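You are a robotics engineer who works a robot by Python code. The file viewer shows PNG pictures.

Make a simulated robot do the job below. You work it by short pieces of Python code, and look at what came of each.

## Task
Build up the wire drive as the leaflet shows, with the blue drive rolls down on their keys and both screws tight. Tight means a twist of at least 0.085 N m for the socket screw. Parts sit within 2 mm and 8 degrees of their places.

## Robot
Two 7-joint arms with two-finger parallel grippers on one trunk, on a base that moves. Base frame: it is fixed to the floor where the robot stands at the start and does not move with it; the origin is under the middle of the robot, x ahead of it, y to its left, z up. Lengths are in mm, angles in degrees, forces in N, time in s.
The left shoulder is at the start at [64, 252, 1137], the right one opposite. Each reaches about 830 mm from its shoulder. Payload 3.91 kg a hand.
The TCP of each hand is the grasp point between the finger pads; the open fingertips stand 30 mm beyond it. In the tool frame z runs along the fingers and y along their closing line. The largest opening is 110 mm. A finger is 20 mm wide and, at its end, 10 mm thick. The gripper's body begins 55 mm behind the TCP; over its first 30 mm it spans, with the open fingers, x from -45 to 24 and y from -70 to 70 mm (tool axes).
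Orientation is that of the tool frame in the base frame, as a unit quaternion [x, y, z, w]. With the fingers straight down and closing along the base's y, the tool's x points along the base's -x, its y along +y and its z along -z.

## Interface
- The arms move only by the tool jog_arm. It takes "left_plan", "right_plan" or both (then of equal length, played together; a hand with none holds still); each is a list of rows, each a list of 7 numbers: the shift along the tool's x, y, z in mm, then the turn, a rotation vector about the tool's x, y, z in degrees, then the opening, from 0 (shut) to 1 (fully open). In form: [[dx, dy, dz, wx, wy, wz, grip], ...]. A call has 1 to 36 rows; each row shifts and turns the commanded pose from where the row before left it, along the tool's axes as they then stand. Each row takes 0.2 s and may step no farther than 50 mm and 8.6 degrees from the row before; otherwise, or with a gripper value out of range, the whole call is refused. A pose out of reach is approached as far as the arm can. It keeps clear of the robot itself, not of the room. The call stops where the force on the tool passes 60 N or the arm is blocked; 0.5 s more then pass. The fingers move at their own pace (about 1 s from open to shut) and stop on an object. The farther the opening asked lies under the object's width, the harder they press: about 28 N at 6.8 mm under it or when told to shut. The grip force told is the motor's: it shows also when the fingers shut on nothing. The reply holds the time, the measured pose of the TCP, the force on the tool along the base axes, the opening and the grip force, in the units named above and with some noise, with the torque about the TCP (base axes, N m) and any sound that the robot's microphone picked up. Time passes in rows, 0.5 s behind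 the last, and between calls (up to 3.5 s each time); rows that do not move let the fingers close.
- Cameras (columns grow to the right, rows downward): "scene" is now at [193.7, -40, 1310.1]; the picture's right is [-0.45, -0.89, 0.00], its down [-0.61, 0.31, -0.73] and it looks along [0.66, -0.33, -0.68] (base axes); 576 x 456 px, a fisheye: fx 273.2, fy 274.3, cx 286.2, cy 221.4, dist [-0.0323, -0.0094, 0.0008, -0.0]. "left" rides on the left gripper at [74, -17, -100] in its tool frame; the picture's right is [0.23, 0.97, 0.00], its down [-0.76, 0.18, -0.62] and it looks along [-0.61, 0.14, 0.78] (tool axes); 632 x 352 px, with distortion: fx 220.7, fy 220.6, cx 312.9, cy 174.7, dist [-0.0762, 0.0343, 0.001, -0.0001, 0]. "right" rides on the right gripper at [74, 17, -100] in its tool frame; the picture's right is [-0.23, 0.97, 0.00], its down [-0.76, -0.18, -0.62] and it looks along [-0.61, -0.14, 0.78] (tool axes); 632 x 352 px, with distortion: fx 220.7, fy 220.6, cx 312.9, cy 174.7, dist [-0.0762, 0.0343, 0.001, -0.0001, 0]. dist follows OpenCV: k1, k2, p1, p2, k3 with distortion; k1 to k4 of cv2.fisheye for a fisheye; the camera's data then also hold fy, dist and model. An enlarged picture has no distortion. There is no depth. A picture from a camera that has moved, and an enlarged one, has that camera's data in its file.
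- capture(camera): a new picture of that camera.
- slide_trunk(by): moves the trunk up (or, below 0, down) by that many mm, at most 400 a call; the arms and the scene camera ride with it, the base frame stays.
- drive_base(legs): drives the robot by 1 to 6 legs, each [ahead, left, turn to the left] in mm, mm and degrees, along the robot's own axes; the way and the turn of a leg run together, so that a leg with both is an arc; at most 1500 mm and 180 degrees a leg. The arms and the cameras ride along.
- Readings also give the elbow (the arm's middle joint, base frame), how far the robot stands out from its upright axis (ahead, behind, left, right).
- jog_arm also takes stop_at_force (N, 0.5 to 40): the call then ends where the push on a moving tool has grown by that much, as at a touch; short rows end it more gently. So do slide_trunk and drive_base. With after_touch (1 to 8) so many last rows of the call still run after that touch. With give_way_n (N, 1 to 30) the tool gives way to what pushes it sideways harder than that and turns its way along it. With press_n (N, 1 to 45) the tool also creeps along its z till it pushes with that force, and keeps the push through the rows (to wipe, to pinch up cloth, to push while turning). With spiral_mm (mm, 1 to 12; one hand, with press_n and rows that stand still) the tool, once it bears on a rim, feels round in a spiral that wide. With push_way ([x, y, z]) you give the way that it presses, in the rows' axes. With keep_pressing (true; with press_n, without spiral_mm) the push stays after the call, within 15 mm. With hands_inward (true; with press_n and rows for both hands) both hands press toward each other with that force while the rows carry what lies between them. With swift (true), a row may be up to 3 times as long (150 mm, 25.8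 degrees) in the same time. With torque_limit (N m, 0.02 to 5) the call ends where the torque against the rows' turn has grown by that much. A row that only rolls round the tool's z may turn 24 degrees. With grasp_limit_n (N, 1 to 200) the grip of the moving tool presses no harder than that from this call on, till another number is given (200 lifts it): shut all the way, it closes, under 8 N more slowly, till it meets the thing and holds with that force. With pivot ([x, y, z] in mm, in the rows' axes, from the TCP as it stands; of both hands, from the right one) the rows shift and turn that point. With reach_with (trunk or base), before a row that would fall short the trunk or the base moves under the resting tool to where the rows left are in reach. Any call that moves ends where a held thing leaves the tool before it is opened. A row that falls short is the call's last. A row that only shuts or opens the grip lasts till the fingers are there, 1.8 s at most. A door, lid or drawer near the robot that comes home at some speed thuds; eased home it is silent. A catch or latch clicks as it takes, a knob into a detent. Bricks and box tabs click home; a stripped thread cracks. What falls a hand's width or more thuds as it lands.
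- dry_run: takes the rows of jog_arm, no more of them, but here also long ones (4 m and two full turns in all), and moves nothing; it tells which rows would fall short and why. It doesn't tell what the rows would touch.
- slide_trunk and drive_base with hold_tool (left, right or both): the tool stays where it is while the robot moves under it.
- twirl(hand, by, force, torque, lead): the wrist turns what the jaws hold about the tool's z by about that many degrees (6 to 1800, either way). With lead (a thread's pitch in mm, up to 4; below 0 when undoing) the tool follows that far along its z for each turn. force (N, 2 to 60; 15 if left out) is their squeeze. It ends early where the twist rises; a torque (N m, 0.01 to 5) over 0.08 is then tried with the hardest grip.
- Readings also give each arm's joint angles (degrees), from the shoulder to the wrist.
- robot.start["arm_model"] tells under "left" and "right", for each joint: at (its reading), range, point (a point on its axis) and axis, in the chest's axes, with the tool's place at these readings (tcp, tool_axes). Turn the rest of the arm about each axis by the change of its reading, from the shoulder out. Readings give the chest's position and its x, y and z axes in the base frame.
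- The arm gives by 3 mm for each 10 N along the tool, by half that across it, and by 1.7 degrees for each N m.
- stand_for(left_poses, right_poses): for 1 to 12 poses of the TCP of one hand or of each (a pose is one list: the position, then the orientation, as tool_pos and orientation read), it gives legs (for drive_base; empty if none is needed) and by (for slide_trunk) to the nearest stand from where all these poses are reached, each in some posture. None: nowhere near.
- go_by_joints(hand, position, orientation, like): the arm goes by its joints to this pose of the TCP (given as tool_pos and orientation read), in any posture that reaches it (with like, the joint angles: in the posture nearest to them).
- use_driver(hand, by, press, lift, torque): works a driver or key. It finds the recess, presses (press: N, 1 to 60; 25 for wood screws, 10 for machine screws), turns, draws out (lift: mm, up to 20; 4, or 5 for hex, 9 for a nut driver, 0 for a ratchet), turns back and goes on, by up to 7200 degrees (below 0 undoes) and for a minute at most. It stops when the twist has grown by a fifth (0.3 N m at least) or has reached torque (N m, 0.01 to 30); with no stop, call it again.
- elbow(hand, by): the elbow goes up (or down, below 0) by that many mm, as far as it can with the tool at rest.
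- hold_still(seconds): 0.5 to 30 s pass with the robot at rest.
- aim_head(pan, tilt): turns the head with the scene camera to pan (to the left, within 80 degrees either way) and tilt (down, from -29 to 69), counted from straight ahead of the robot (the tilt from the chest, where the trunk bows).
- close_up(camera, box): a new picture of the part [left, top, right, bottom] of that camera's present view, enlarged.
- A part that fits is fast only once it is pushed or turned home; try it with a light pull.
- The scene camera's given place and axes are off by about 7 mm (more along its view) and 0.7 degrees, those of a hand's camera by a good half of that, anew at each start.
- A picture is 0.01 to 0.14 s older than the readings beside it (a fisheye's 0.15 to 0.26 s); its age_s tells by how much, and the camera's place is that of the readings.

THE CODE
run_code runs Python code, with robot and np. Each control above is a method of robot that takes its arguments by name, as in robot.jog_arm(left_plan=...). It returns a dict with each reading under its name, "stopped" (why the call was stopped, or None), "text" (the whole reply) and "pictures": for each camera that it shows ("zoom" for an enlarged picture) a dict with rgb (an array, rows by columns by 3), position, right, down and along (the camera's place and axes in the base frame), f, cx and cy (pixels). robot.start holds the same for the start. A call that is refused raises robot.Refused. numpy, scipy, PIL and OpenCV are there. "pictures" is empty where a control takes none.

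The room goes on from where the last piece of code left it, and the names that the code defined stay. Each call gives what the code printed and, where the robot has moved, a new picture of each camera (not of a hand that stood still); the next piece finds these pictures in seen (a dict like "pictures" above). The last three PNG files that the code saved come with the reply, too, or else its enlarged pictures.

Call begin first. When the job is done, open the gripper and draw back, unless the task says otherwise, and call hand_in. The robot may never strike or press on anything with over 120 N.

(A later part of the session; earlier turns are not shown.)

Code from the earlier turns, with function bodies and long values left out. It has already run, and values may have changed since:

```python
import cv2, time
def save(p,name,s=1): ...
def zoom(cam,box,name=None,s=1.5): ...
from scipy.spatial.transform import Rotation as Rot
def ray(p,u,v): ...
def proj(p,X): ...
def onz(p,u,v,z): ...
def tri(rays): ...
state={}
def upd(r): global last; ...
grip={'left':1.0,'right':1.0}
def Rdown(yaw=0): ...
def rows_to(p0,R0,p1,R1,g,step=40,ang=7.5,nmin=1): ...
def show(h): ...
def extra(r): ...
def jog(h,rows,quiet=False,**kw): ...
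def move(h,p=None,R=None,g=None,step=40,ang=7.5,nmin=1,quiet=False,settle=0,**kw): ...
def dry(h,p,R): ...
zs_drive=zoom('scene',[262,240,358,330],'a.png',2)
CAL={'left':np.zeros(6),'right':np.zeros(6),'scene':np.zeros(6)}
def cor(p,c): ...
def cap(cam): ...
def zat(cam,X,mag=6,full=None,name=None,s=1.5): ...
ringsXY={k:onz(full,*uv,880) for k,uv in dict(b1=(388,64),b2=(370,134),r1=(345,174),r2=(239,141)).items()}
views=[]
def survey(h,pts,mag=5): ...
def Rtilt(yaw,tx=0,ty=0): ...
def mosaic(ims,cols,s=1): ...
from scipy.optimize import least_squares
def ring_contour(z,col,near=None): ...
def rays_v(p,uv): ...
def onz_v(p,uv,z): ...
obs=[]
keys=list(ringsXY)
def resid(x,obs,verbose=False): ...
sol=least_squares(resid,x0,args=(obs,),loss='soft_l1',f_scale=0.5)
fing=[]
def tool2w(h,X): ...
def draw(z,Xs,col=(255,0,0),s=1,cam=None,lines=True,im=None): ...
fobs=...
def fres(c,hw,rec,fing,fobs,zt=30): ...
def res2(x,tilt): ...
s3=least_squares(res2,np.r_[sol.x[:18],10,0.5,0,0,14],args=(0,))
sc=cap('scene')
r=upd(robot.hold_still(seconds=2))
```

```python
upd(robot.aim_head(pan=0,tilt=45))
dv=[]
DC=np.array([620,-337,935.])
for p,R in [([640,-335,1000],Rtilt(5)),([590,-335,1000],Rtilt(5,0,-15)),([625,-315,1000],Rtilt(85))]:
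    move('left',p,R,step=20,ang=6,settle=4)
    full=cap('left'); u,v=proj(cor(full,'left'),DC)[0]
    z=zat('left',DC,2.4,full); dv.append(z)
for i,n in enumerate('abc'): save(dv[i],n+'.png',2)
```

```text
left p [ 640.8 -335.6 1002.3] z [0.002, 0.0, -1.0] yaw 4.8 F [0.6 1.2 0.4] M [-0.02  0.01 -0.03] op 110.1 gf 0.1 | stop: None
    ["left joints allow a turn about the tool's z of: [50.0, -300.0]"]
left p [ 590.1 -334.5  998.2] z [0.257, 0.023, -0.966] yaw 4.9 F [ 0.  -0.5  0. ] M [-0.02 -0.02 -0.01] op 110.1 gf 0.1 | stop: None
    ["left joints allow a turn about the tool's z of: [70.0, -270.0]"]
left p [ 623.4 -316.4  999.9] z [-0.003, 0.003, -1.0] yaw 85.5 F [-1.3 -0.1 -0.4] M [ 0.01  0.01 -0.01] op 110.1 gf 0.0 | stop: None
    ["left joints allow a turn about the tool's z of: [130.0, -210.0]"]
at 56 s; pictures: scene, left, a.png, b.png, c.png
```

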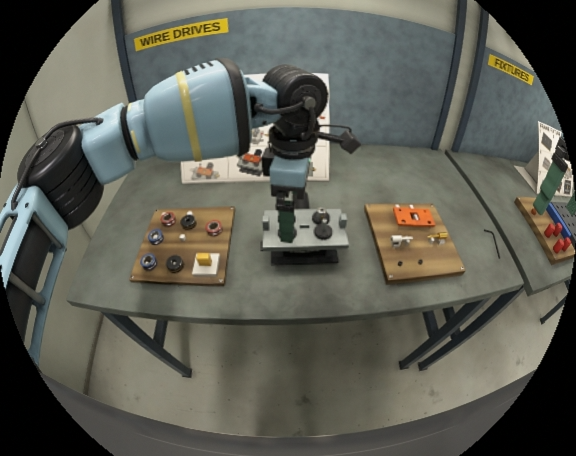

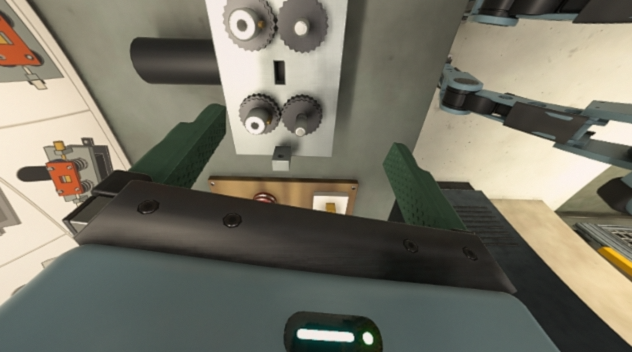

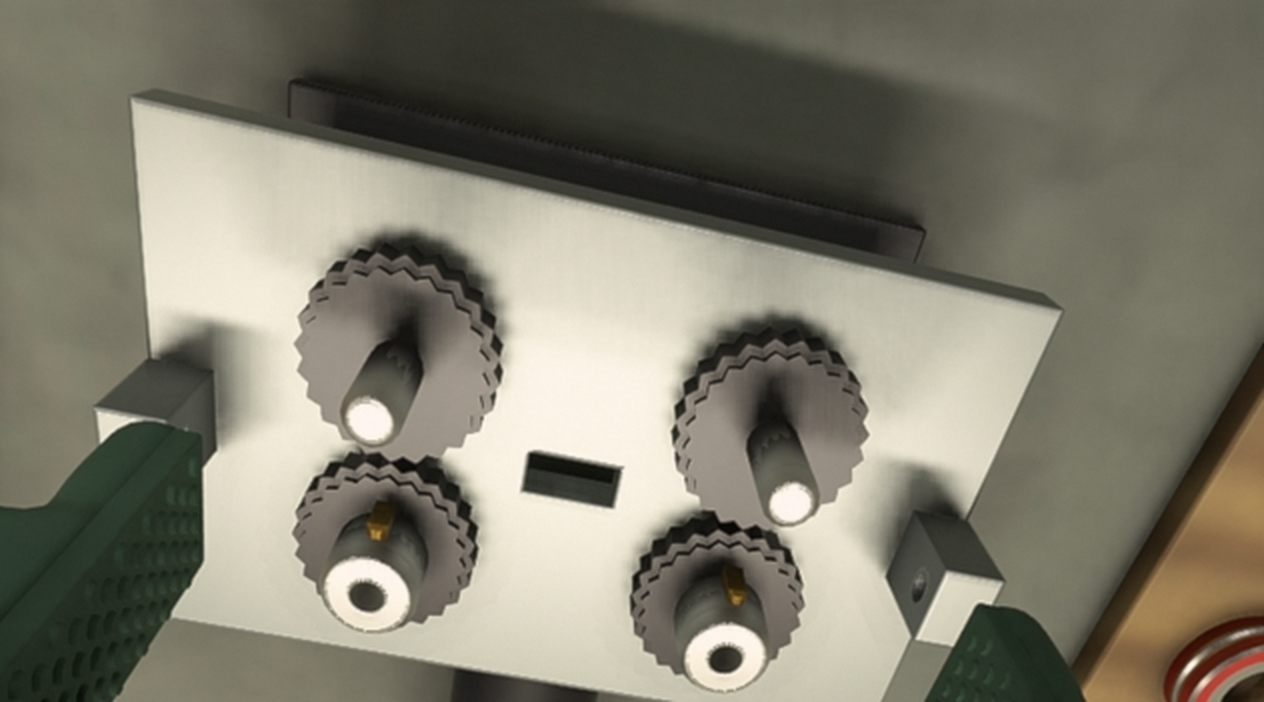

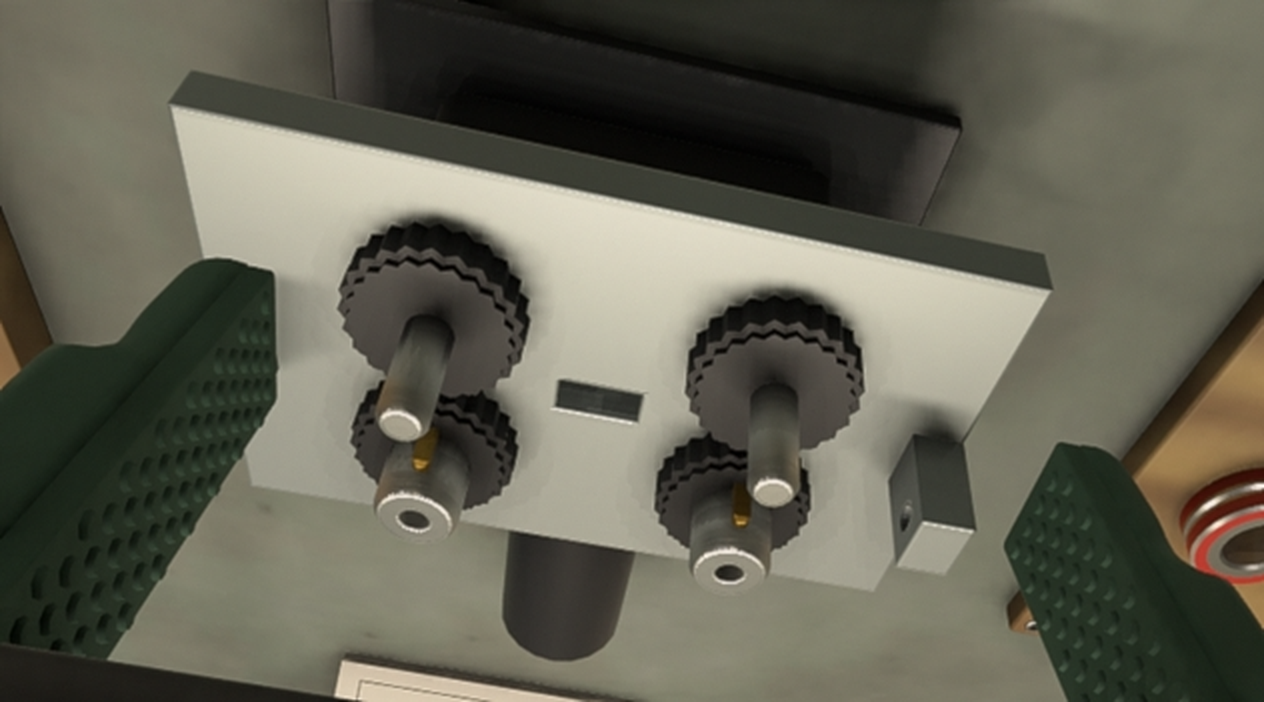

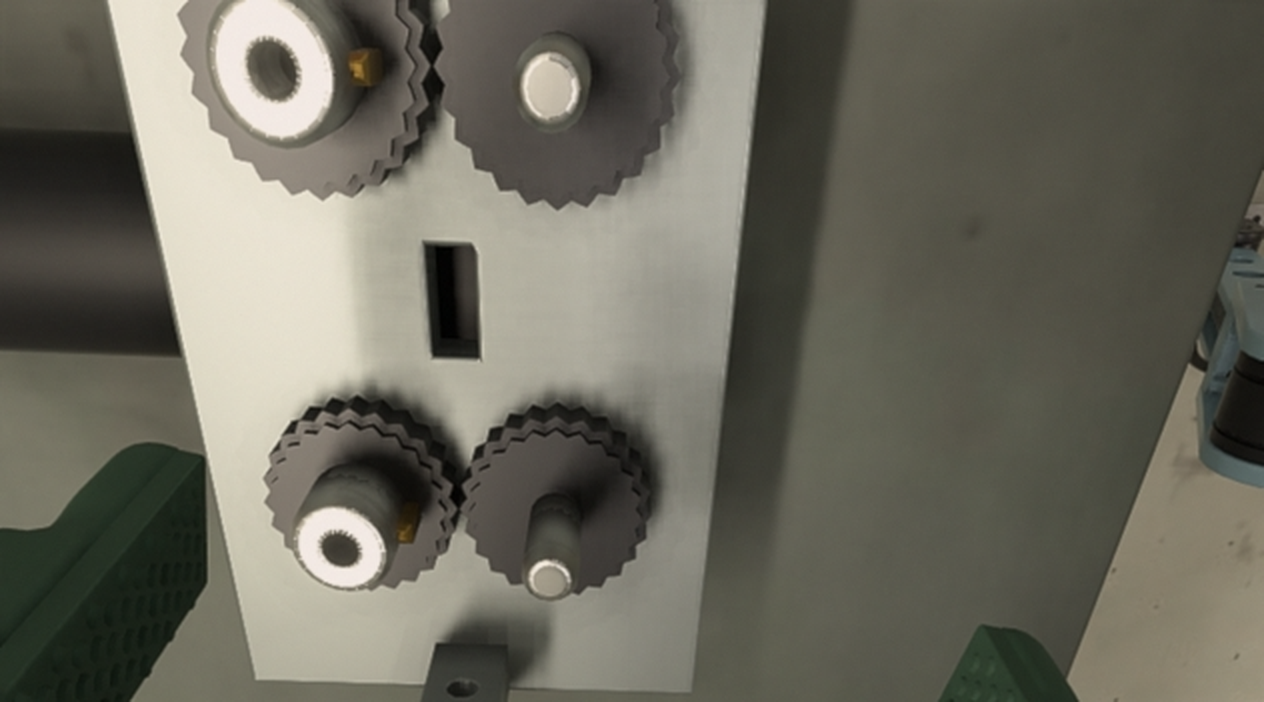

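```python
zs_drive['cam']='scene'
picks=[(dv[0],dict(shR=(367,595),shL=(725,659),pinR=(369,420),pinL=(792,501),plFR=(132,97),plFL=(1063,309),slFR=(528,451),slFL=(623,467),slBL=(614,507),slBR=(522,491),
  LtFI=(938,571),LtFO=(1003,581),LtBI=(914,639),LbFI=(914,511),LbFO=(968,518),LbBI=(887,577),LhI=(919,585),RtFO=(95,407),RbFO=(150,358),RbFI=(213,371))),
 (dv[1],dict(shR=(413,519),shL=(729,573),pinR=(401,423),pinL=(773,490),plFR=(170,105),plFL=(1052,290),plBL=(875,590),plBR=(252,486),slFR=(560,379),slFL=(645,393),slBL=(638,423),slBR=(555,408),
  LtFI=(922,521),LtFO=(975,530),LtBO=(945,573),LtBI=(897,567),LbFI=(914,434),LbFO=(963,442),LhI=(906,518))),
 (dv[2],dict(shR=(273,68),shL=(341,548),pinR=(550,86),pinL=(548,579),slBR=(423,240),slFR=(476,242),slFL=(483,360),slBL=(431,359),plBL=(256,679),plFL=(691,692),LbBI=(436,643),LbFI=(507,645),LhI=(461,688))),
 (zs_drive,dict(shL=(356,357),shR=(707,329),pinL=(382,457),pinR=(756,425),plFL=(147,748),plFR=(1033,666),plBR=(882,318),plBL=(116,379),slBL=(496,501),slBR=(591,492),slFR=(597,523),slFL=(500,532),
  LtBO=(123,420),LtBI=(184,416),LtFI=(187,469),LtFO=(125,474),RtBI=(897,357),RtBO=(954,352),RtFO=(978,403),RtFI=(918,407),RbFI=(909,509),RbFO=(966,505),RhI=(904,412)))]
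pn=['shx','shy','shz','pinx','pinz','plF','plB','ply','slx','sly','pI','pO','px','pz','hz']
p0=[18,35,28,-18,35,-48,48,75,4,10,65,75,8,28,18]
def dmodel(v):
    d=dict(zip(pn,v)); M={}
    for s,sg in (('L',1),('R',-1)):
        M['sh'+s]=[d['shx'],sg*d['shy'],d['shz']]; M['pin'+s]=[d['pinx'],sg*d['shy'],d['pinz']]
        M['plF'+s]=[d['plF'],sg*d['ply'],0]; M['plB'+s]=[d['plB'],sg*d['ply'],0]
        M['slF'+s]=[-d['slx'],sg*d['sly'],0]; M['slB'+s]=[d['slx'],sg*d['sly'],0]
        for t,z in (('t',d['pz']),('b',0)):
            for f,x in (('F',-d['px']),('B',d['px'])):
                for i,y in (('I',d['pI']),('O',d['pO'])): M[s+t+f+i]=[x,sg*y,z]
        M[s+'hI']=[0,sg*d['pI'],d['hz']]; M[s+'hO']=[0,sg*d['pO'],d['hz']]
    return {k:np.array(a,float) for k,a in M.items()}
def h2(uv,s=2): return (np.array(uv,float)+0.5)/s-0.5
def dres(x):
    M=dmodel(x[4:19]); Rz=Rot.from_euler('z',x[3],degrees=True); out=[];pri=[]
    for n,(z,pk) in enumerate(picks):
        c=x[19+6*n:25+6*n]; q=cor(cor(z,z['cam']),c)
        X=x[:3]+Rz.apply(np.array([M[k] for k in pk])); uv=h2(list(pk.values()))
        out.append(((proj(q,X)-uv)/0.6).ravel())
        pri.append(c/([7,7,7,.7,.7,.7] if z['cam']=='scene' else [1,1,1,.3,.3,.3]))
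    return np.concatenate(out+pri)
s4=least_squares(dres,np.r_[620,-337,920,0,p0,np.zeros(24)],loss='soft_l1')
print(s4.x[:4],dict(zip(pn,np.round(s4.x[4:19],2))));print(s4.x[19:].reshape(-1,6)); print(np.sqrt(np.mean(s4.fun[:-24]**2))*0.6,np.abs(s4.fun).max())
```

```text
[ 651.45 -338.3   914.37    6.14] {'shx': np.float64(18.39), 'shy': np.float64(34.4), 'shz': np.float64(26.5), 'pinx': np.float64(-18.51), 'pinz': np.float64(34.72), 'plF': np.float64(-49.06), 'plB': np.float64(48.5), 'ply': np.float64(80.07), 'slx': np.float64(4.38), 'sly': np.float64(9.45), 'pI': np.float64(68.94), 'pO': np.float64(80.32), 'px': np.float64(7.53), 'pz': np.float64(25.33), 'hz': np.float64(17.8)}
[[ 0.52  0.03 -0.06 -0.18 -0.06 -0.11]
 [ 0.54  0.17 -0.03 -0.09 -0.1  -0.05]
 [-0.02 -1.34 -0.61 -0.    0.08 -0.21]
 [-0.98  2.72  6.35 -0.47 -0.14  0.84]]
0.5837870893625647 6.77079780750366
at 56 s; pictures: none, as the robot has not moved
```

```python
D0=s4.x[:3].copy(); DY=s4.x[3]; DM=dmodel(s4.x[4:19]); DR=Rot.from_euler('z',DY,degrees=True)
def D(X): return D0+DR.apply(DM[X] if isinstance(X,str) else np.array(X,float))
def ortho(z,C,half=25,ppm=10,yaw=0,grid=5,extra_c=None,q=None):
    # plan view: up = +x (turned by yaw), left = +y
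    q=cor(z,z['cam']) if q is None else q
    if extra_c is not None: q=cor(q,extra_c)
    n=int(2*half*ppm); a=(np.arange(n)+0.5)/ppm-half
    U,V=np.meshgrid(a,a); L=np.stack([-V,-U,0*U],-1).reshape(-1,3)
    X=np.array(C)+Rot.from_euler('z',yaw,degrees=True).apply(L)
    uv=proj(q,X).reshape(n,n,2).astype(np.float32)
    im=cv2.remap(z['rgb'],uv[...,0],uv[...,1],cv2.INTER_CUBIC)
    if grid:
        for gx in np.arange(-int(half/grid)*grid,half+.1,grid):
            for gy in np.arange(-int(half/grid)*grid,half+.1,grid):
                cv2.drawMarker(im,(int((gx+half)*ppm),int((gy+half)*ppm)),(0,255,0) if gx or gy else (255,0,0),cv2.MARKER_CROSS,5 if gx or gy else 15,1)
    return im
ims=[ortho(views[i][k],ringsXY[k],22,10) for k in ('b1','b2') for i in (0,1,4)]
save(mosaic(ims,3),'a.png')
ims=[ortho(dv[i],D(DM[k]*[1,1,0]+[0,0,zz]),22,10,DY,extra_c=s4.x[19+6*i:25+6*i]) for k in ('shL','shR') for i,zz in ((0,20),(2,20),(2,26.5))]
save(mosaic(ims,3),'b.png')
```

```text
at 56 s; pictures: a.png, b.png
```

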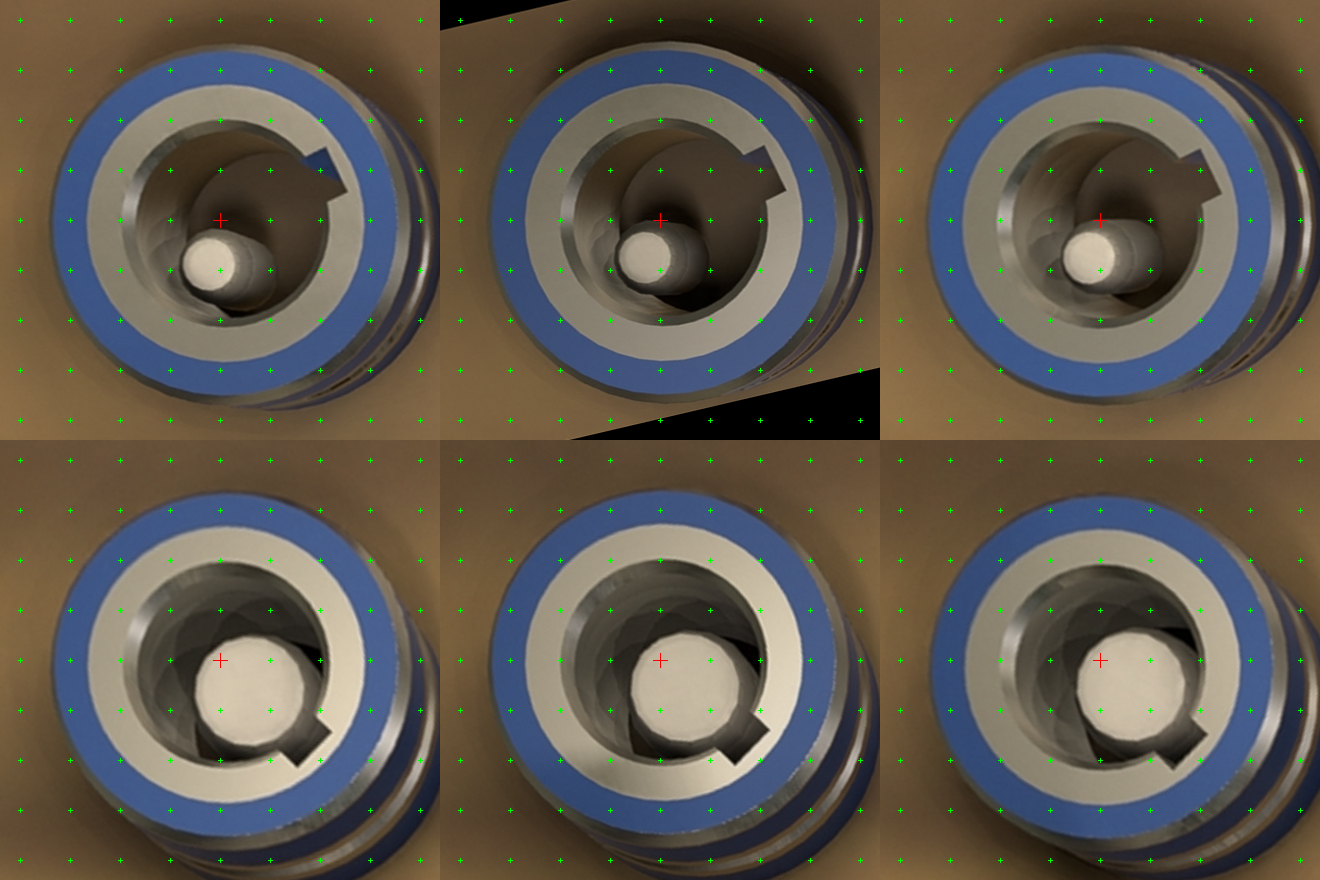

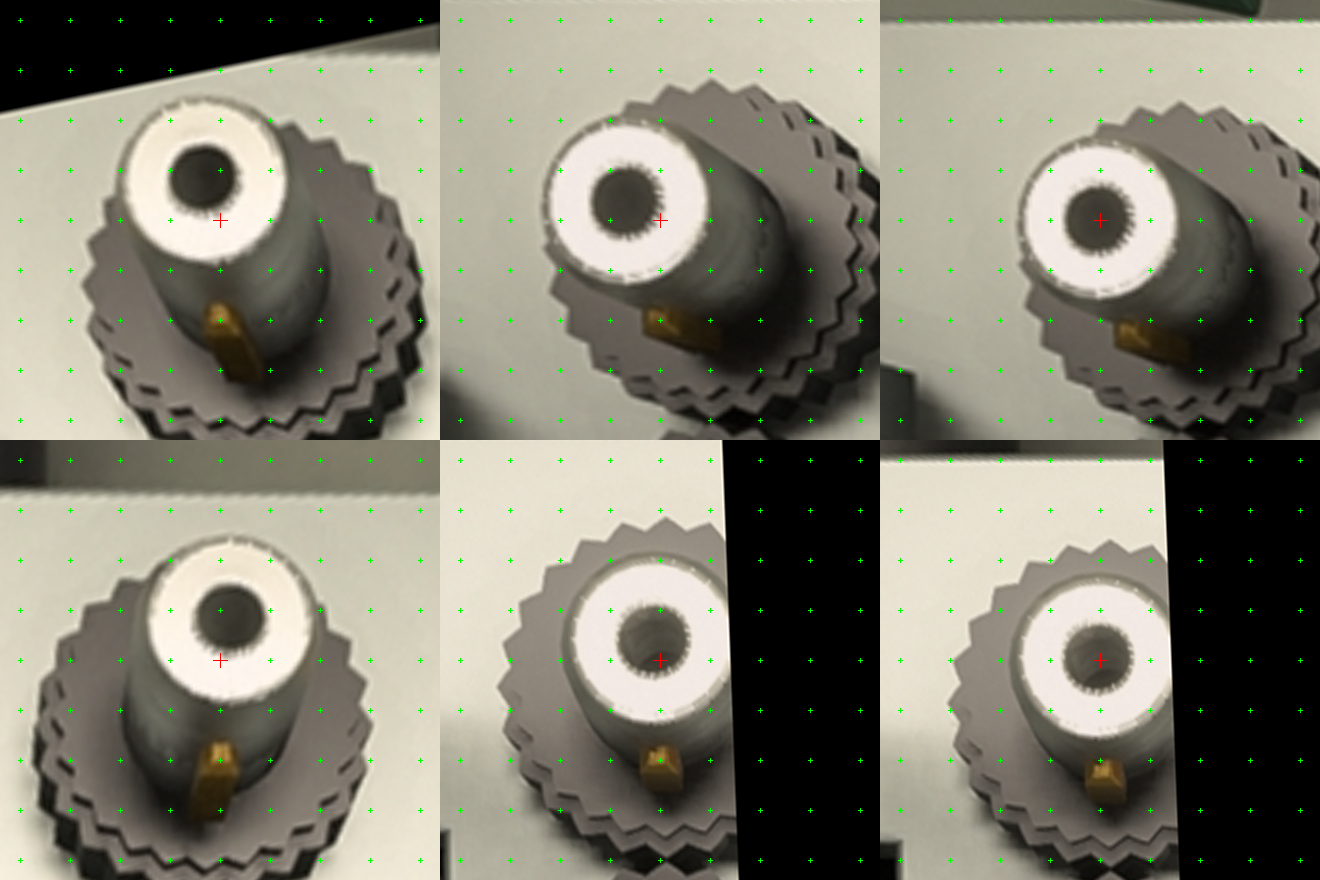

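```python
def circ(C,r,n=48,R=None):
    a=np.linspace(0,2*np.pi,n+1); L=np.c_[r*np.cos(a),r*np.sin(a),0*a]
    return np.array(C)+(L if R is None else R.apply(L))
C=ringsXY['b2']
ims=[draw(views[i]['b2'],[circ(C+[0,0,-1],18),circ(C+[0,0,-15],18)],s=2) for i in (1,3)]
save(mosaic(ims,1),'a.png')
z=dict(cor(cor(dv[1],'left'),s4.x[25:31])); z['cam']=np.zeros(6)
def draw(z,Xs,col=(255,0,0),s=1,cam=None,im=None):
    if im is None:
        im=z['rgb'].copy()
        if s!=1: im=cv2.resize(im,None,fx=s,fy=s,interpolation=cv2.INTER_CUBIC)
    q=cor(z,z['cam'] if cam is None else cam)
    for X in Xs:
        uv=(proj(q,X)+0.5)*s-0.5
        if len(uv)==1: cv2.drawMarker(im,tuple(int(round(a)) for a in uv[0]),col,cv2.MARKER_CROSS,12,1)
        else: cv2.polylines(im,[np.round(uv*16).astype(np.int32)],False,col,1,cv2.LINE_AA,4)
    return im
L=[]
for k in ('pinL','pinR'):
    b=DM[k]*[1,1,0]; L+=[circ(D(b+[0,0,10]),4.5),circ(D(b+[0,0,10]),18),circ(D(b+[0,0,33]),4.5)]
for k in ('shL','shR'):
    b=DM[k]*[1,1,0]; L+=[circ(D(b+[0,0,10]),9.3),circ(D(b+[0,0,26.5]),8)]
save(draw(z,L,s=2.4),'b.png')
```

```text
at 56 s; pictures: a.png, b.png
```

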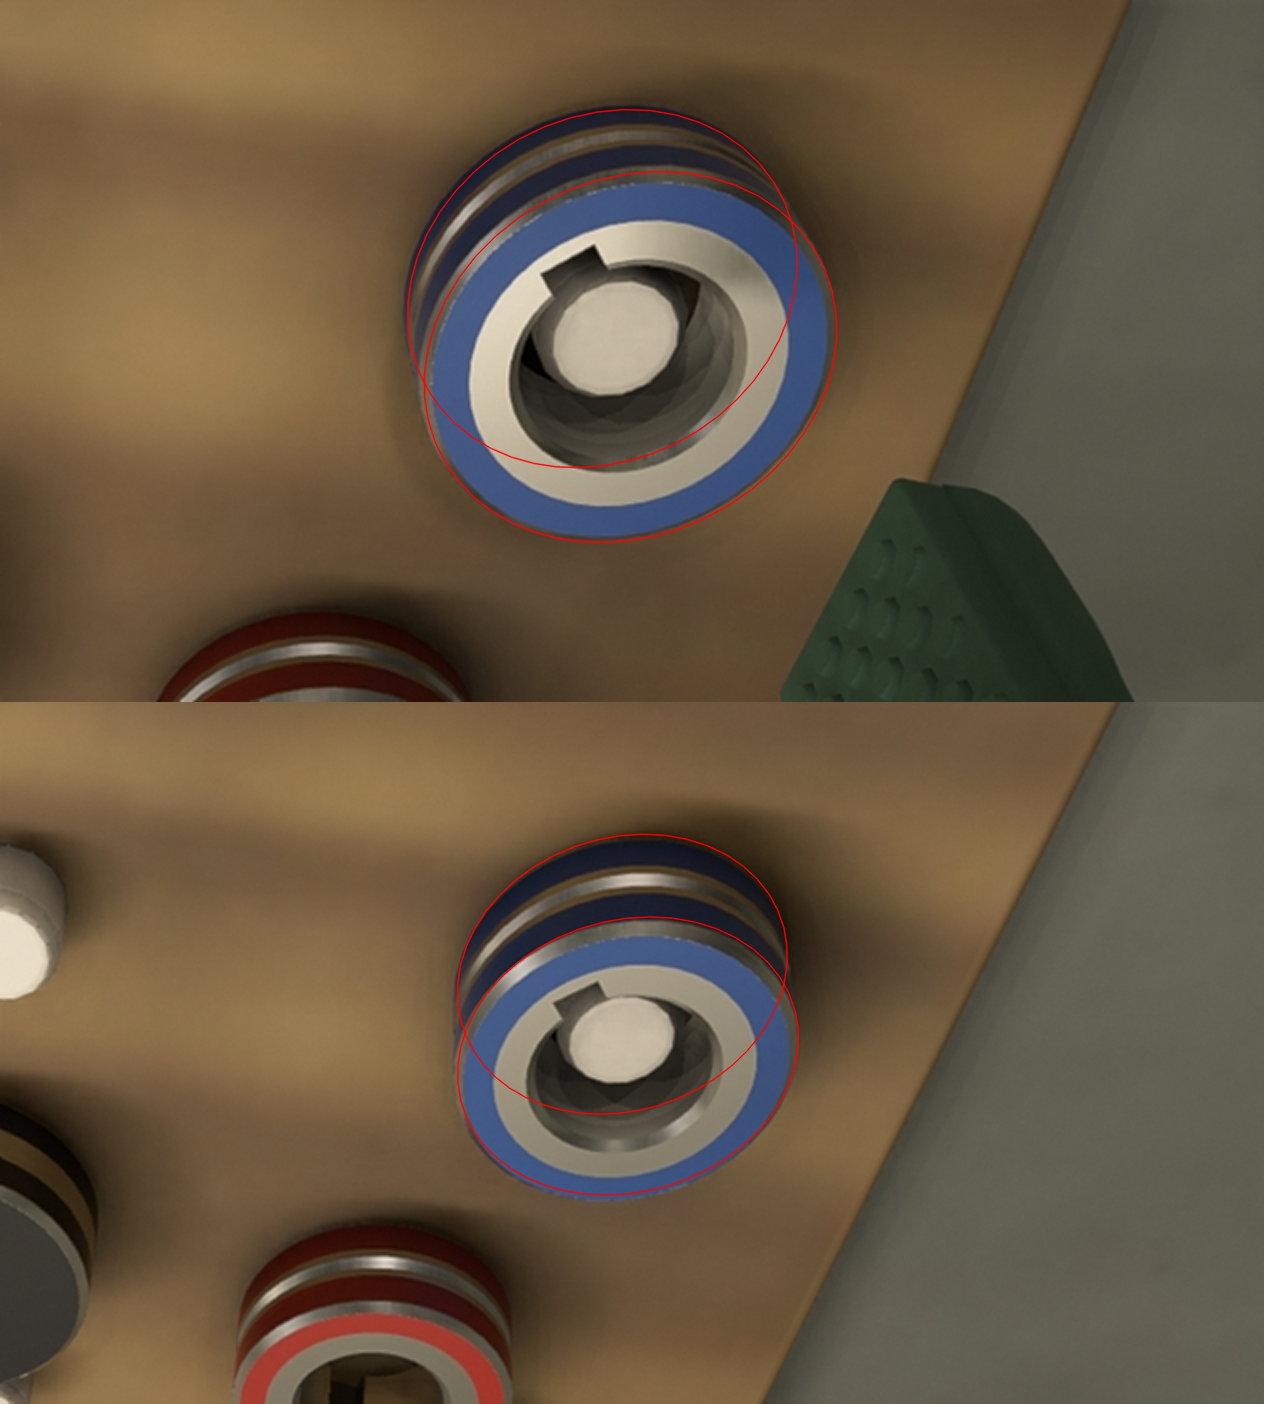

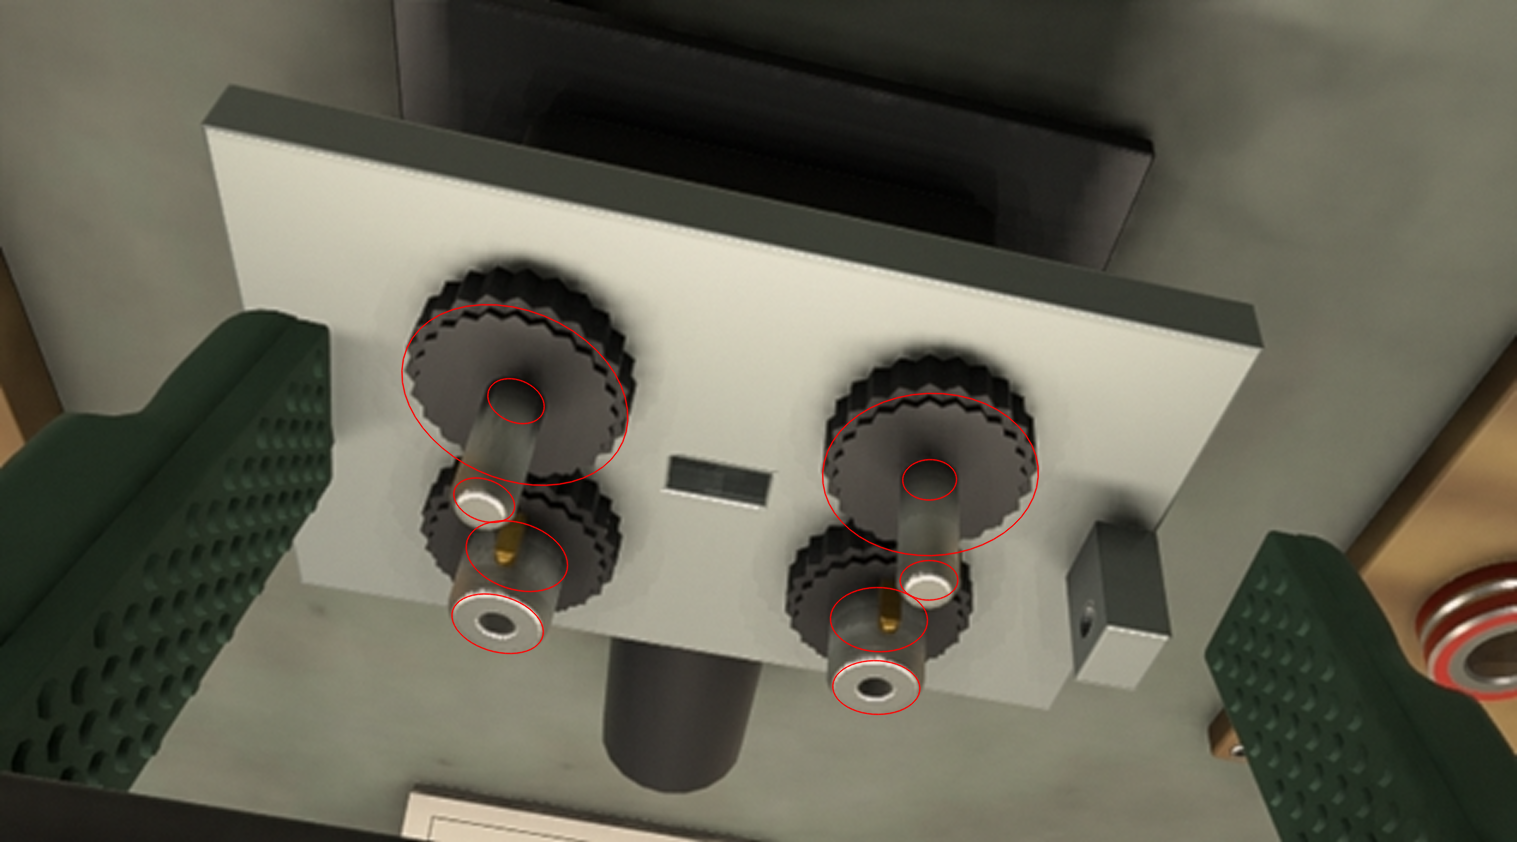

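```python
def goto(h,p,R=None,g=None,tol=0.35,atol=0.25,it=3,step=25,ang=7,**kw):
    R=state[h]['R'] if R is None else R; p=np.array(p,float)
    for i in range(it+1):
        r=move(h,p,R,g,step=step,ang=ang,quiet=True,settle=1,**kw)
        if r['stopped']: break
        e=np.linalg.norm(state[h]['p']-p); a=np.degrees((state[h]['R'].inv()*R).magnitude())
        if e<tol and a<atol: break
    show(h); return r
_extra=extra
def extra(r): return [l for l in _extra(r) if 'joints allow a turn' not in l]
def fitcirc(X):
    A=np.c_[2*X[:,0],2*X[:,1],np.ones(len(X))]; s=np.linalg.lstsq(A,X[:,0]**2+X[:,1]**2,rcond=None)[0]
    return s[:2],np.sqrt(s[2]+s[0]**2+s[1]**2)
def find_ring(z,zh,col='b',r0=13.99):
    b=ring_contour(z,col); q=cor(z,z['cam'])
    c,rr=fitcirc(onz_v(q,b[1],zh))
    zz=q['position'][2]-(q['position'][2]-zh)*r0/rr
    c2,_=fitcirc(onz_v(q,b[1],zz))
    return np.r_[c,zh],rr,np.r_[c2,zz]
move('left',[600,-150,1030],Rtilt(60),step=30,quiet=True)
C=ringsXY['b2']
goto('left',[C[0],C[1],940],Rtilt(46.3),g=0.52)
print(state['left']['q'])
z=zat('left',C,3.5); print(find_ring(z,882)); save(z,'a.png',1.5)
save(ortho(z,C,25,12,46.3),'b.png')
```

```text
left p [629.6  -0.9 941.4] z [-0.008, 0.003, -1.0] yaw 46.4 F [ 0.  -0.7  0. ] M [ 0.01  0.01 -0.04] op 57.6 gf 0.1 | stop: None
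[120.1, 45.1, -95.6, 82.5, -87.2, 87.4, -101.8]
(array([630.04,   0.87, 882.  ]), np.float64(13.835287836027092), array([630.45,   1.55, 880.2 ]))
at 62 s; pictures: scene, left, a.png, b.png
```

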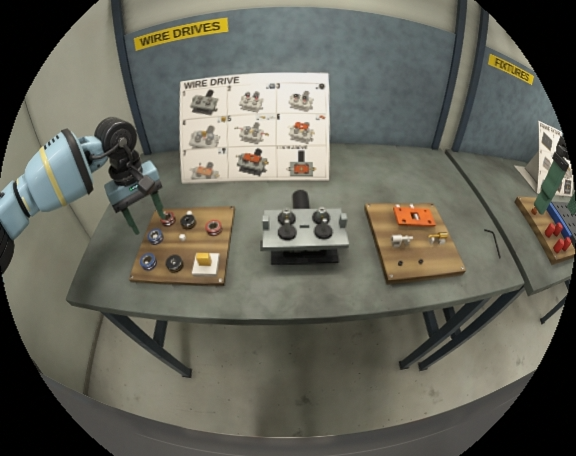

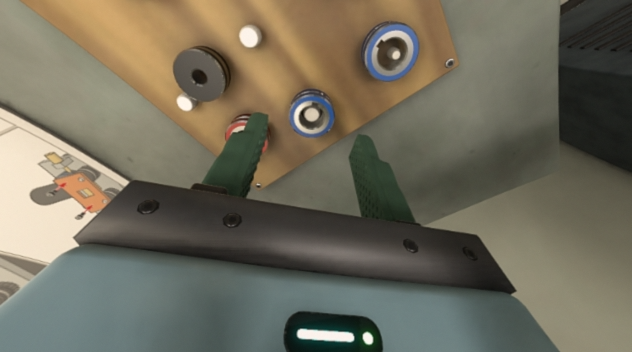

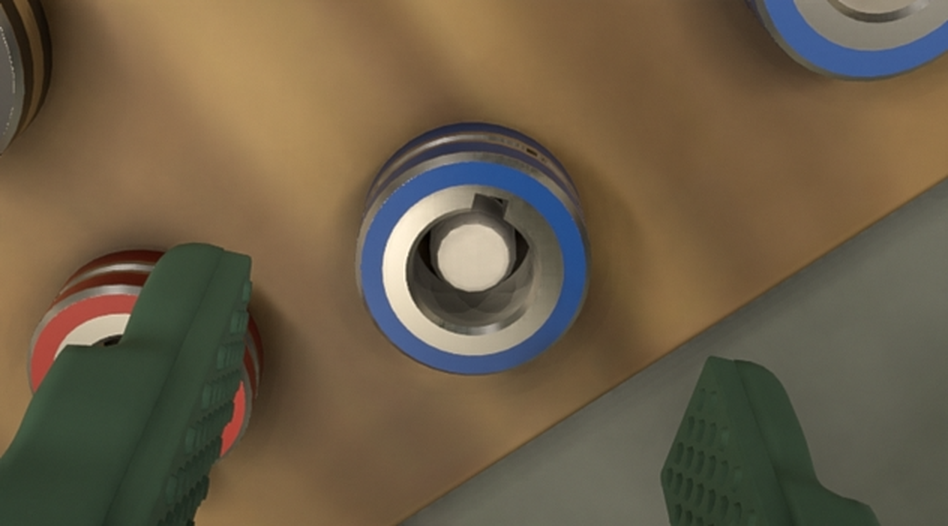

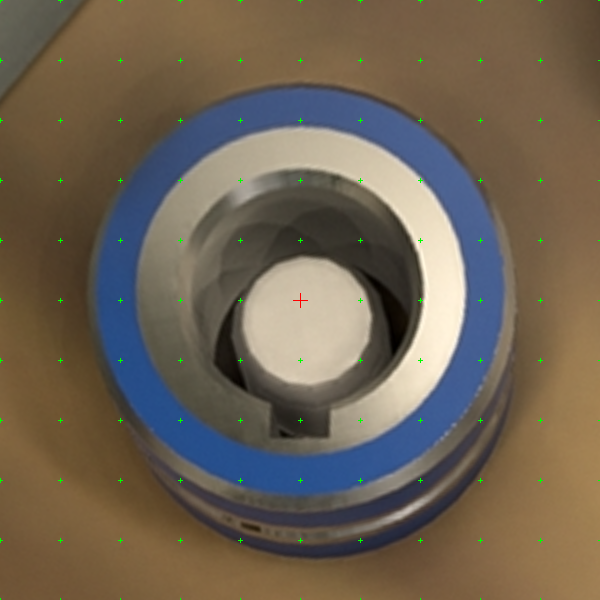

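```python
def step(h,d,w=(0,0,0),n=1,settle=0,g=None,quiet=False,**kw):
    R=state[h]['R']; g=grip[h] if g is None else g
    dd=R.inv().apply(np.array(d,float))/n; ww=R.inv().apply(np.array(w,float))/n
    return jog(h,[[*map(float,dd),*map(float,ww),float(g)]]*n+[[0,0,0,0,0,0,float(g)]]*settle,quiet=quiet,**kw)
def pr(h):
    s=state[h]; print(s['p'],np.degrees((s['R']*Rtilt(46.3).inv()).as_rotvec()),s['q'])
for d in [(0,0,0),(0,0,0),(0,.5,0),(0,.5,0),(0,.5,0),(0,.5,0),(0,-.5,0),(0,-.5,0),(0,-.5,0),(0,-.5,0),(1,0,0),(1,0,0),(-1,0,0),(-1,0,0),(0,0,-1),(0,0,-1),(0,0,1),(0,0,1)]:
    step('left',d,quiet=True); print(d,end=' '); pr('left')
```

```text
(0, 0, 0) [629.5  -1.1 941.5] [0.24 0.6  0.11] [120.1, 45.1, -95.6, 82.5, -87.3, 87.4, -101.8]
(0, 0, 0) [629.5  -1.1 941.5] [0.18 0.45 0.11] [120.1, 45.1, -95.6, 82.5, -87.3, 87.4, -101.8]
(0, 0.5, 0) [629.6  -1.1 941.6] [0.18 0.45 0.11] [120.1, 45.1, -95.6, 82.5, -87.3, 87.4, -101.8]
(0, 0.5, 0) [628.9   0.  942.7] [0.18 0.45 0.11] [120.2, 45.2, -95.6, 82.5, -87.2, 87.5, -101.9]
(0, 0.5, 0) [629.    0.  942.7] [0.18 0.45 0.11] [120.2, 45.2, -95.6, 82.5, -87.2, 87.5, -101.9]
(0, 0.5, 0) [629.5   2.8 942. ] [0.18 0.45 0.11] [120.2, 45.3, -95.6, 82.5, -87.2, 87.5, -102.0]
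(0, -0.5, 0) [629.5   2.9 942. ] [0.18 0.45 0.11] [120.2, 45.3, -95.6, 82.5, -87.2, 87.5, -102.1]
(0, -0.5, 0) [629.3   2.1 940.9] [0.24 0.6  0.11] [120.1, 45.3, -95.6, 82.5, -87.3, 87.5, -102.0]
(0, -0.5, 0) [629.3   2.4 941.3] [0.18 0.45 0.11] [120.1, 45.3, -95.6, 82.5, -87.3, 87.5, -102.0]
(0, -0.5, 0) [629.4   1.6 941.4] [0.18 0.45 0.11] [120.1, 45.2, -95.6, 82.5, -87.3, 87.5, -101.9]
(1, 0, 0) [631.6   1.4 942.3] [0.18 0.45 0.11] [120.1, 45.0, -95.5, 82.2, -87.3, 87.5, -102.0]
(1, 0, 0) [632.2  -0.7 942.5] [0.18 0.45 0.11] [120.1, 44.8, -95.5, 81.9, -87.2, 87.5, -102.1]
(-1, 0, 0) [631.1   0.6 943.2] [0.18 0.45 0.11] [120.1, 45.0, -95.5, 82.2, -87.3, 87.5, -102.0]
(-1, 0, 0) [630.    1.1 942.8] [0.18 0.45 0.11] [120.1, 45.2, -95.5, 82.5, -87.3, 87.5, -101.9]
(0, 0, -1) [630.2   1.4 940.5] [0.18 0.45 0.11] [119.9, 45.2, -95.5, 82.5, -87.4, 87.4, -101.8]
(0, 0, -1) [630.9   0.  940.2] [0.24 0.6  0.11] [119.8, 45.0, -95.5, 82.2, -87.4, 87.3, -102.0]
(0, 0, 1) [630.3   0.7 941.6] [0.18 0.45 0.11] [119.9, 45.1, -95.5, 82.5, -87.4, 87.4, -101.8]
(0, 0, 1) [629.9   0.1 942.2] [0.18 0.45 0.11] [120.0, 45.2, -95.5, 82.5, -87.3, 87.5, -101.8]
at 70 s; pictures: scene
```

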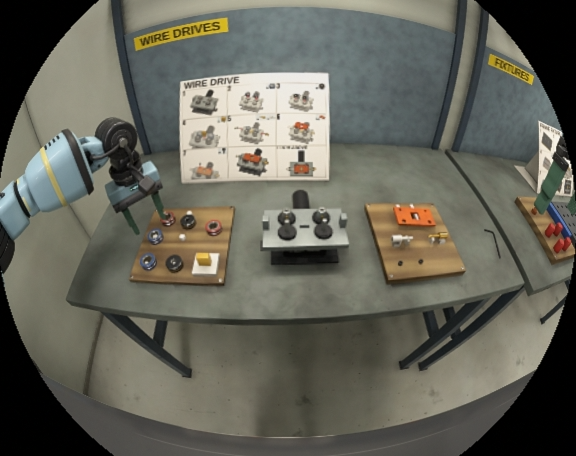

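```python
def ringrel():
    z=zat('left',ringsXY['b2'],4); a,rr,b=find_ring(z,882); q=cor(z,'left')
    return q['position']-b, q['position'], q['position']-a
c0=np.zeros(3); base=None
for d in [(0,0,0),(0,.5,0),(0,.5,0),(0,.5,0),(0,.5,0),(0,-.5,0),(0,-.5,0),(0,-.5,0),(0,-.5,0),(1,0,0),(1,0,0),(-1,0,0),(-1,0,0),(0,0,-1),(0,0,-1),(0,0,1),(0,0,1)]:
    step('left',d,quiet=True,settle=1); c0+=d
    rel,cp,rel2=ringrel()
    if base is None: base=(rel,cp,state['left']['p'])
    print(c0,'vis',rel-base[0],'campos',cp-base[1],'tcp',state['left']['p']-base[2])
```

```text
[0. 0. 0.] vis [0. 0. 0.] campos [0. 0. 0.] tcp [0. 0. 0.]
[0.  0.5 0. ] vis [0.29 0.27 0.15] campos [-0.29  1.    0.89] tcp [-0.5  2.  -0.1]
[0. 1. 0.] vis [0.19 1.07 0.32] campos [-0.29  1.1   0.89] tcp [-0.5  2.  -0.1]
[0.  1.5 0. ] vis [0.18 1.52 0.32] campos [-1.29  2.6   0.39] tcp [-0.6  2.2 -0.8]
[0. 2. 0.] vis [0.12 2.21 0.34] campos [-1.29  2.6   0.39] tcp [-0.6  2.3 -0.8]
[0.  1.5 0. ] vis [0.12 2.2  0.31] campos [-1.29  2.6   0.39] tcp [-0.6  2.3 -0.8]
[0. 1. 0.] vis [0.   0.92 0.34] campos [-2.4  1.5  0.4] tcp [1.1 2.4 0.4]
[0.  0.5 0. ] vis [ 0.87 -0.06  0.4 ] campos [-0.89  2.2   0.91] tcp [1.  0.1 0.5]
[0. 0. 0.] vis [0.54 0.3  0.48] campos [-0.89  2.3   0.91] tcp [0.9 0.2 0.5]
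[1. 0. 0.] vis [0.53 0.44 0.41] campos [-0.89  2.3   0.91] tcp [0.9 0.2 0.6]
[2. 0. 0.] vis [ 1.68 -0.73  0.65] campos [ 0.01 -0.3   0.81] tcp [ 1.7 -0.5  1.4]
[1. 0. 0.] vis [ 1.56 -0.68  0.61] campos [-0.9  1.1  1.8] tcp [-0.4 -0.9  0.4]
[0. 0. 0.] vis [ 0.22 -0.56  0.42] campos [-1.19 -0.2   0.7 ] tcp [-0.7  0.2 -0.1]
[ 0.  0. -1.] vis [-0.26 -0.31 -0.34] campos [-1.89  0.3  -1.3 ] tcp [ 0.3  0.8 -1.2]
[ 0.  0. -2.] vis [-0.26 -0.32 -1.55] campos [-1.9  0.3 -2. ] tcp [-0.9  0.6 -1.6]
[ 0.  0. -1.] vis [-0.26 -0.41 -1.81] campos [-0.8  0.1 -0.1] tcp [ 0.1 -0.2 -1.6]
[0. 0. 0.] vis [-0.42 -0.41  0.1 ] campos [-1.4 -0.1  0.7] tcp [-0.1 -0.3  0.3]
at 79 s; pictures: scene, 213_zoom.png, 216_zoom.png, 219_zoom.png
```

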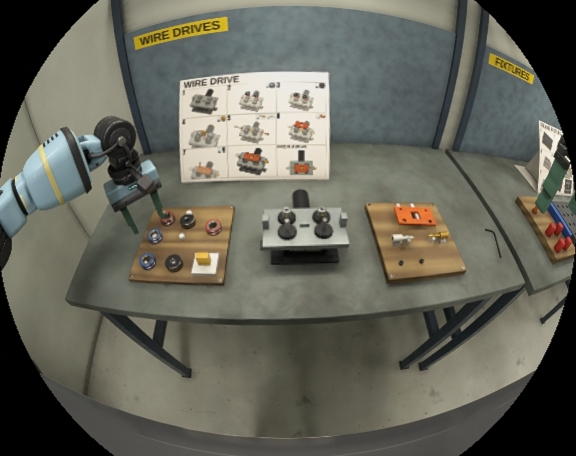

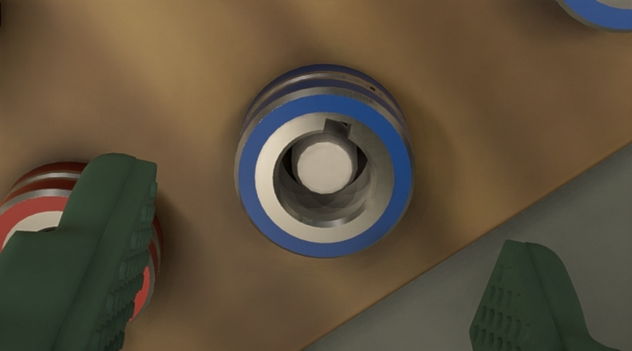

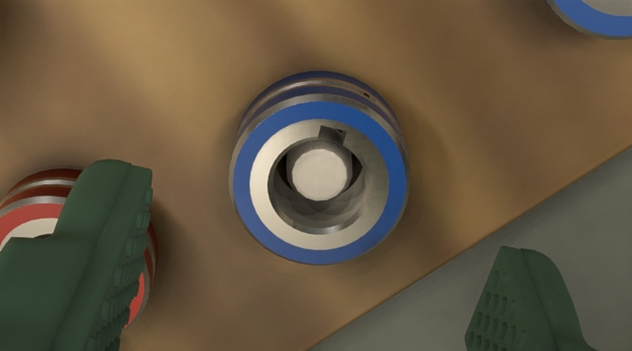

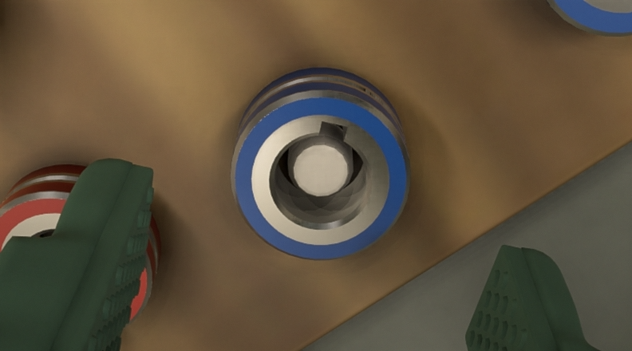

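```python
def Mof(p):
    M=np.array([p['right'],p['down'],p['along']],float).T; U,_,Vt=np.linalg.svd(M); return Rot.from_matrix(U@Vt)
def nominal(h):
    sg=-1 if h=='left' else 1
    pos=np.array([74,17*sg,-100.]); al=np.array([-0.6085,-0.1398*sg,0.781]); al/=np.linalg.norm(al)
    rt=np.array([-0.224*sg,0.9746,0]); rt-=al*(rt@al); rt/=np.linalg.norm(rt)
    return pos,Rot.from_matrix(np.array([rt,np.cross(al,rt),al]).T)
np0,nR0=nominal('left')
smp=[(v['p'],v['R'],v['full']) for v in views]+[(fing[0]['p'],fing[0]['R'],fing[0]['full'])]
dd=np.array([np.r_[R.inv().apply(f['position']-p)-np0,np.degrees((nR0.inv()*R.inv()*Mof(f)).as_rotvec())] for p,R,f in smp]); print(dd,dd.mean(0),dd.std(0))
def withpose(z,pos,Rc):
    q=dict(z); M=Rc.as_matrix(); q['position']=np.array(pos); q['right'],q['down'],q['along']=M[:,0],M[:,1],M[:,2]; return q
def mount(x,h='left'):
    p,R=nominal(h); return p+x[:3],R*Rot.from_rotvec(np.radians(x[3:6]))
def res5(x):
    mp,mR=mount(x[:6]); npos,nR=mount(np.r_[0,0,0,x[6:9]]); out=[x[:3]/4,(x[3:6]-x[6:9])/0.4,x[6:9]/0.3]
    hw,rec,rr=x[9:12]; Cs=x[12:24].reshape(4,3)
    for i,v in enumerate(views):
        e=x[24+6*i:30+6*i]; p=v['p']+e[:3]; R=Rot.from_rotvec(np.radians(e[3:]))*v['R']
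        out+= [e[:3]/0.7,e[3:]/0.2,(p+R.apply(npos)-v['full']['position'])/0.7,np.degrees((R*nR*Mof(v['full']).inv()).as_rotvec())/0.2]
        for ii,k,z,uv in obs:
            if ii!=i: continue
            C=Cs[keys.index(k)]; X=onz_v(withpose(z,p+R.apply(mp),R*mR),uv,C[2]); d=np.hypot(X[:,0]-C[0],X[:,1]-C[1])-rr
            out.append(d/np.sqrt(len(d))*2/0.06)
    for i,k,sx,uv in fobs:
        f=fing[i]; sg=1 if k=='a' else -1
        out.append((proj(withpose(f[k],mp,mR),[sx*hw,sg*(f['o']/2+rec),30])[0]-uv)/2)
    out.append((Cs[:,2]-Cs[:,2].mean())/0.1)
    return np.concatenate(out)
s5=least_squares(res5,np.r_[np.zeros(9),9.7,0.8,14,np.concatenate([ringsXY[k] for k in keys]),np.zeros(6*len(views))],loss='soft_l1',f_scale=2)
print(s5.cost,len(s5.fun),s5.x[:12],s5.x[12:24].reshape(4,3)); print(s5.x[24:].reshape(-1,6)); print(s5.fun[-24:-4])
J=s5.jac; print('sd',np.sqrt(np.diag(np.linalg.inv(J.T@J)))[:15])
```

```text
[[ 0.57  0.35 -0.87  0.08  0.11 -0.19]
 [ 2.14 -0.9  -0.69 -0.03  0.12 -0.09]
 [ 0.54 -0.92 -1.8   0.2   0.31 -0.16]
 [-0.43 -0.03 -0.25  0.03  0.03 -0.07]
 [ 0.77  0.17  0.81  0.13  0.15 -0.15]
 [ 0.51 -1.78  1.39  0.06  0.03 -0.34]
 [-0.5   0.43 -0.85  0.09  0.01 -0.12]
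 [ 1.78 -0.7   0.54  0.09  0.14 -0.21]] [ 0.67 -0.42 -0.21  0.08  0.11 -0.17] [0.87 0.73 0.99 0.07 0.09 0.08]
123.28706280328056 1648 [-3.78  1.51 -0.01  0.04  0.24 -0.09  0.1   0.07 -0.16  9.66  0.78 14.12] [[ 558.51  -11.31  879.08]
 [ 628.83    0.87  878.9 ]
 [ 686.76   -9.77  878.85]
 [ 668.01 -135.99  879.1 ]]
[[ 0.43  0.59  0.94  0.09  0.13  0.04]
 [-0.97 -0.    0.53  0.1   0.07 -0.06]
 [-0.32 -1.1   0.58  0.05  0.17  0.06]
 [-0.15  0.45  0.09 -0.04  0.04 -0.07]
 [-0.6  -0.42 -0.29  0.24 -0.01  0.07]
 [ 0.26 -0.19 -0.77  0.21  0.07  0.15]
 [-0.54  0.29  0.19  0.16  0.13 -0.09]]
[-0.55  0.17 -0.18 -1.43 -0.03 -0.91 -0.04 -0.55 -0.07  0.56 -0.07 -0.57  0.08  1.13  0.4   0.81  0.46 -0.33 -0.62  0.39]
sd [0.36 0.31 0.55 0.09 0.12 0.09 0.1  0.1  0.1  0.1  0.17 0.07 0.32 0.38 0.79]
at 79 s; pictures: none, as the robot has not moved
```

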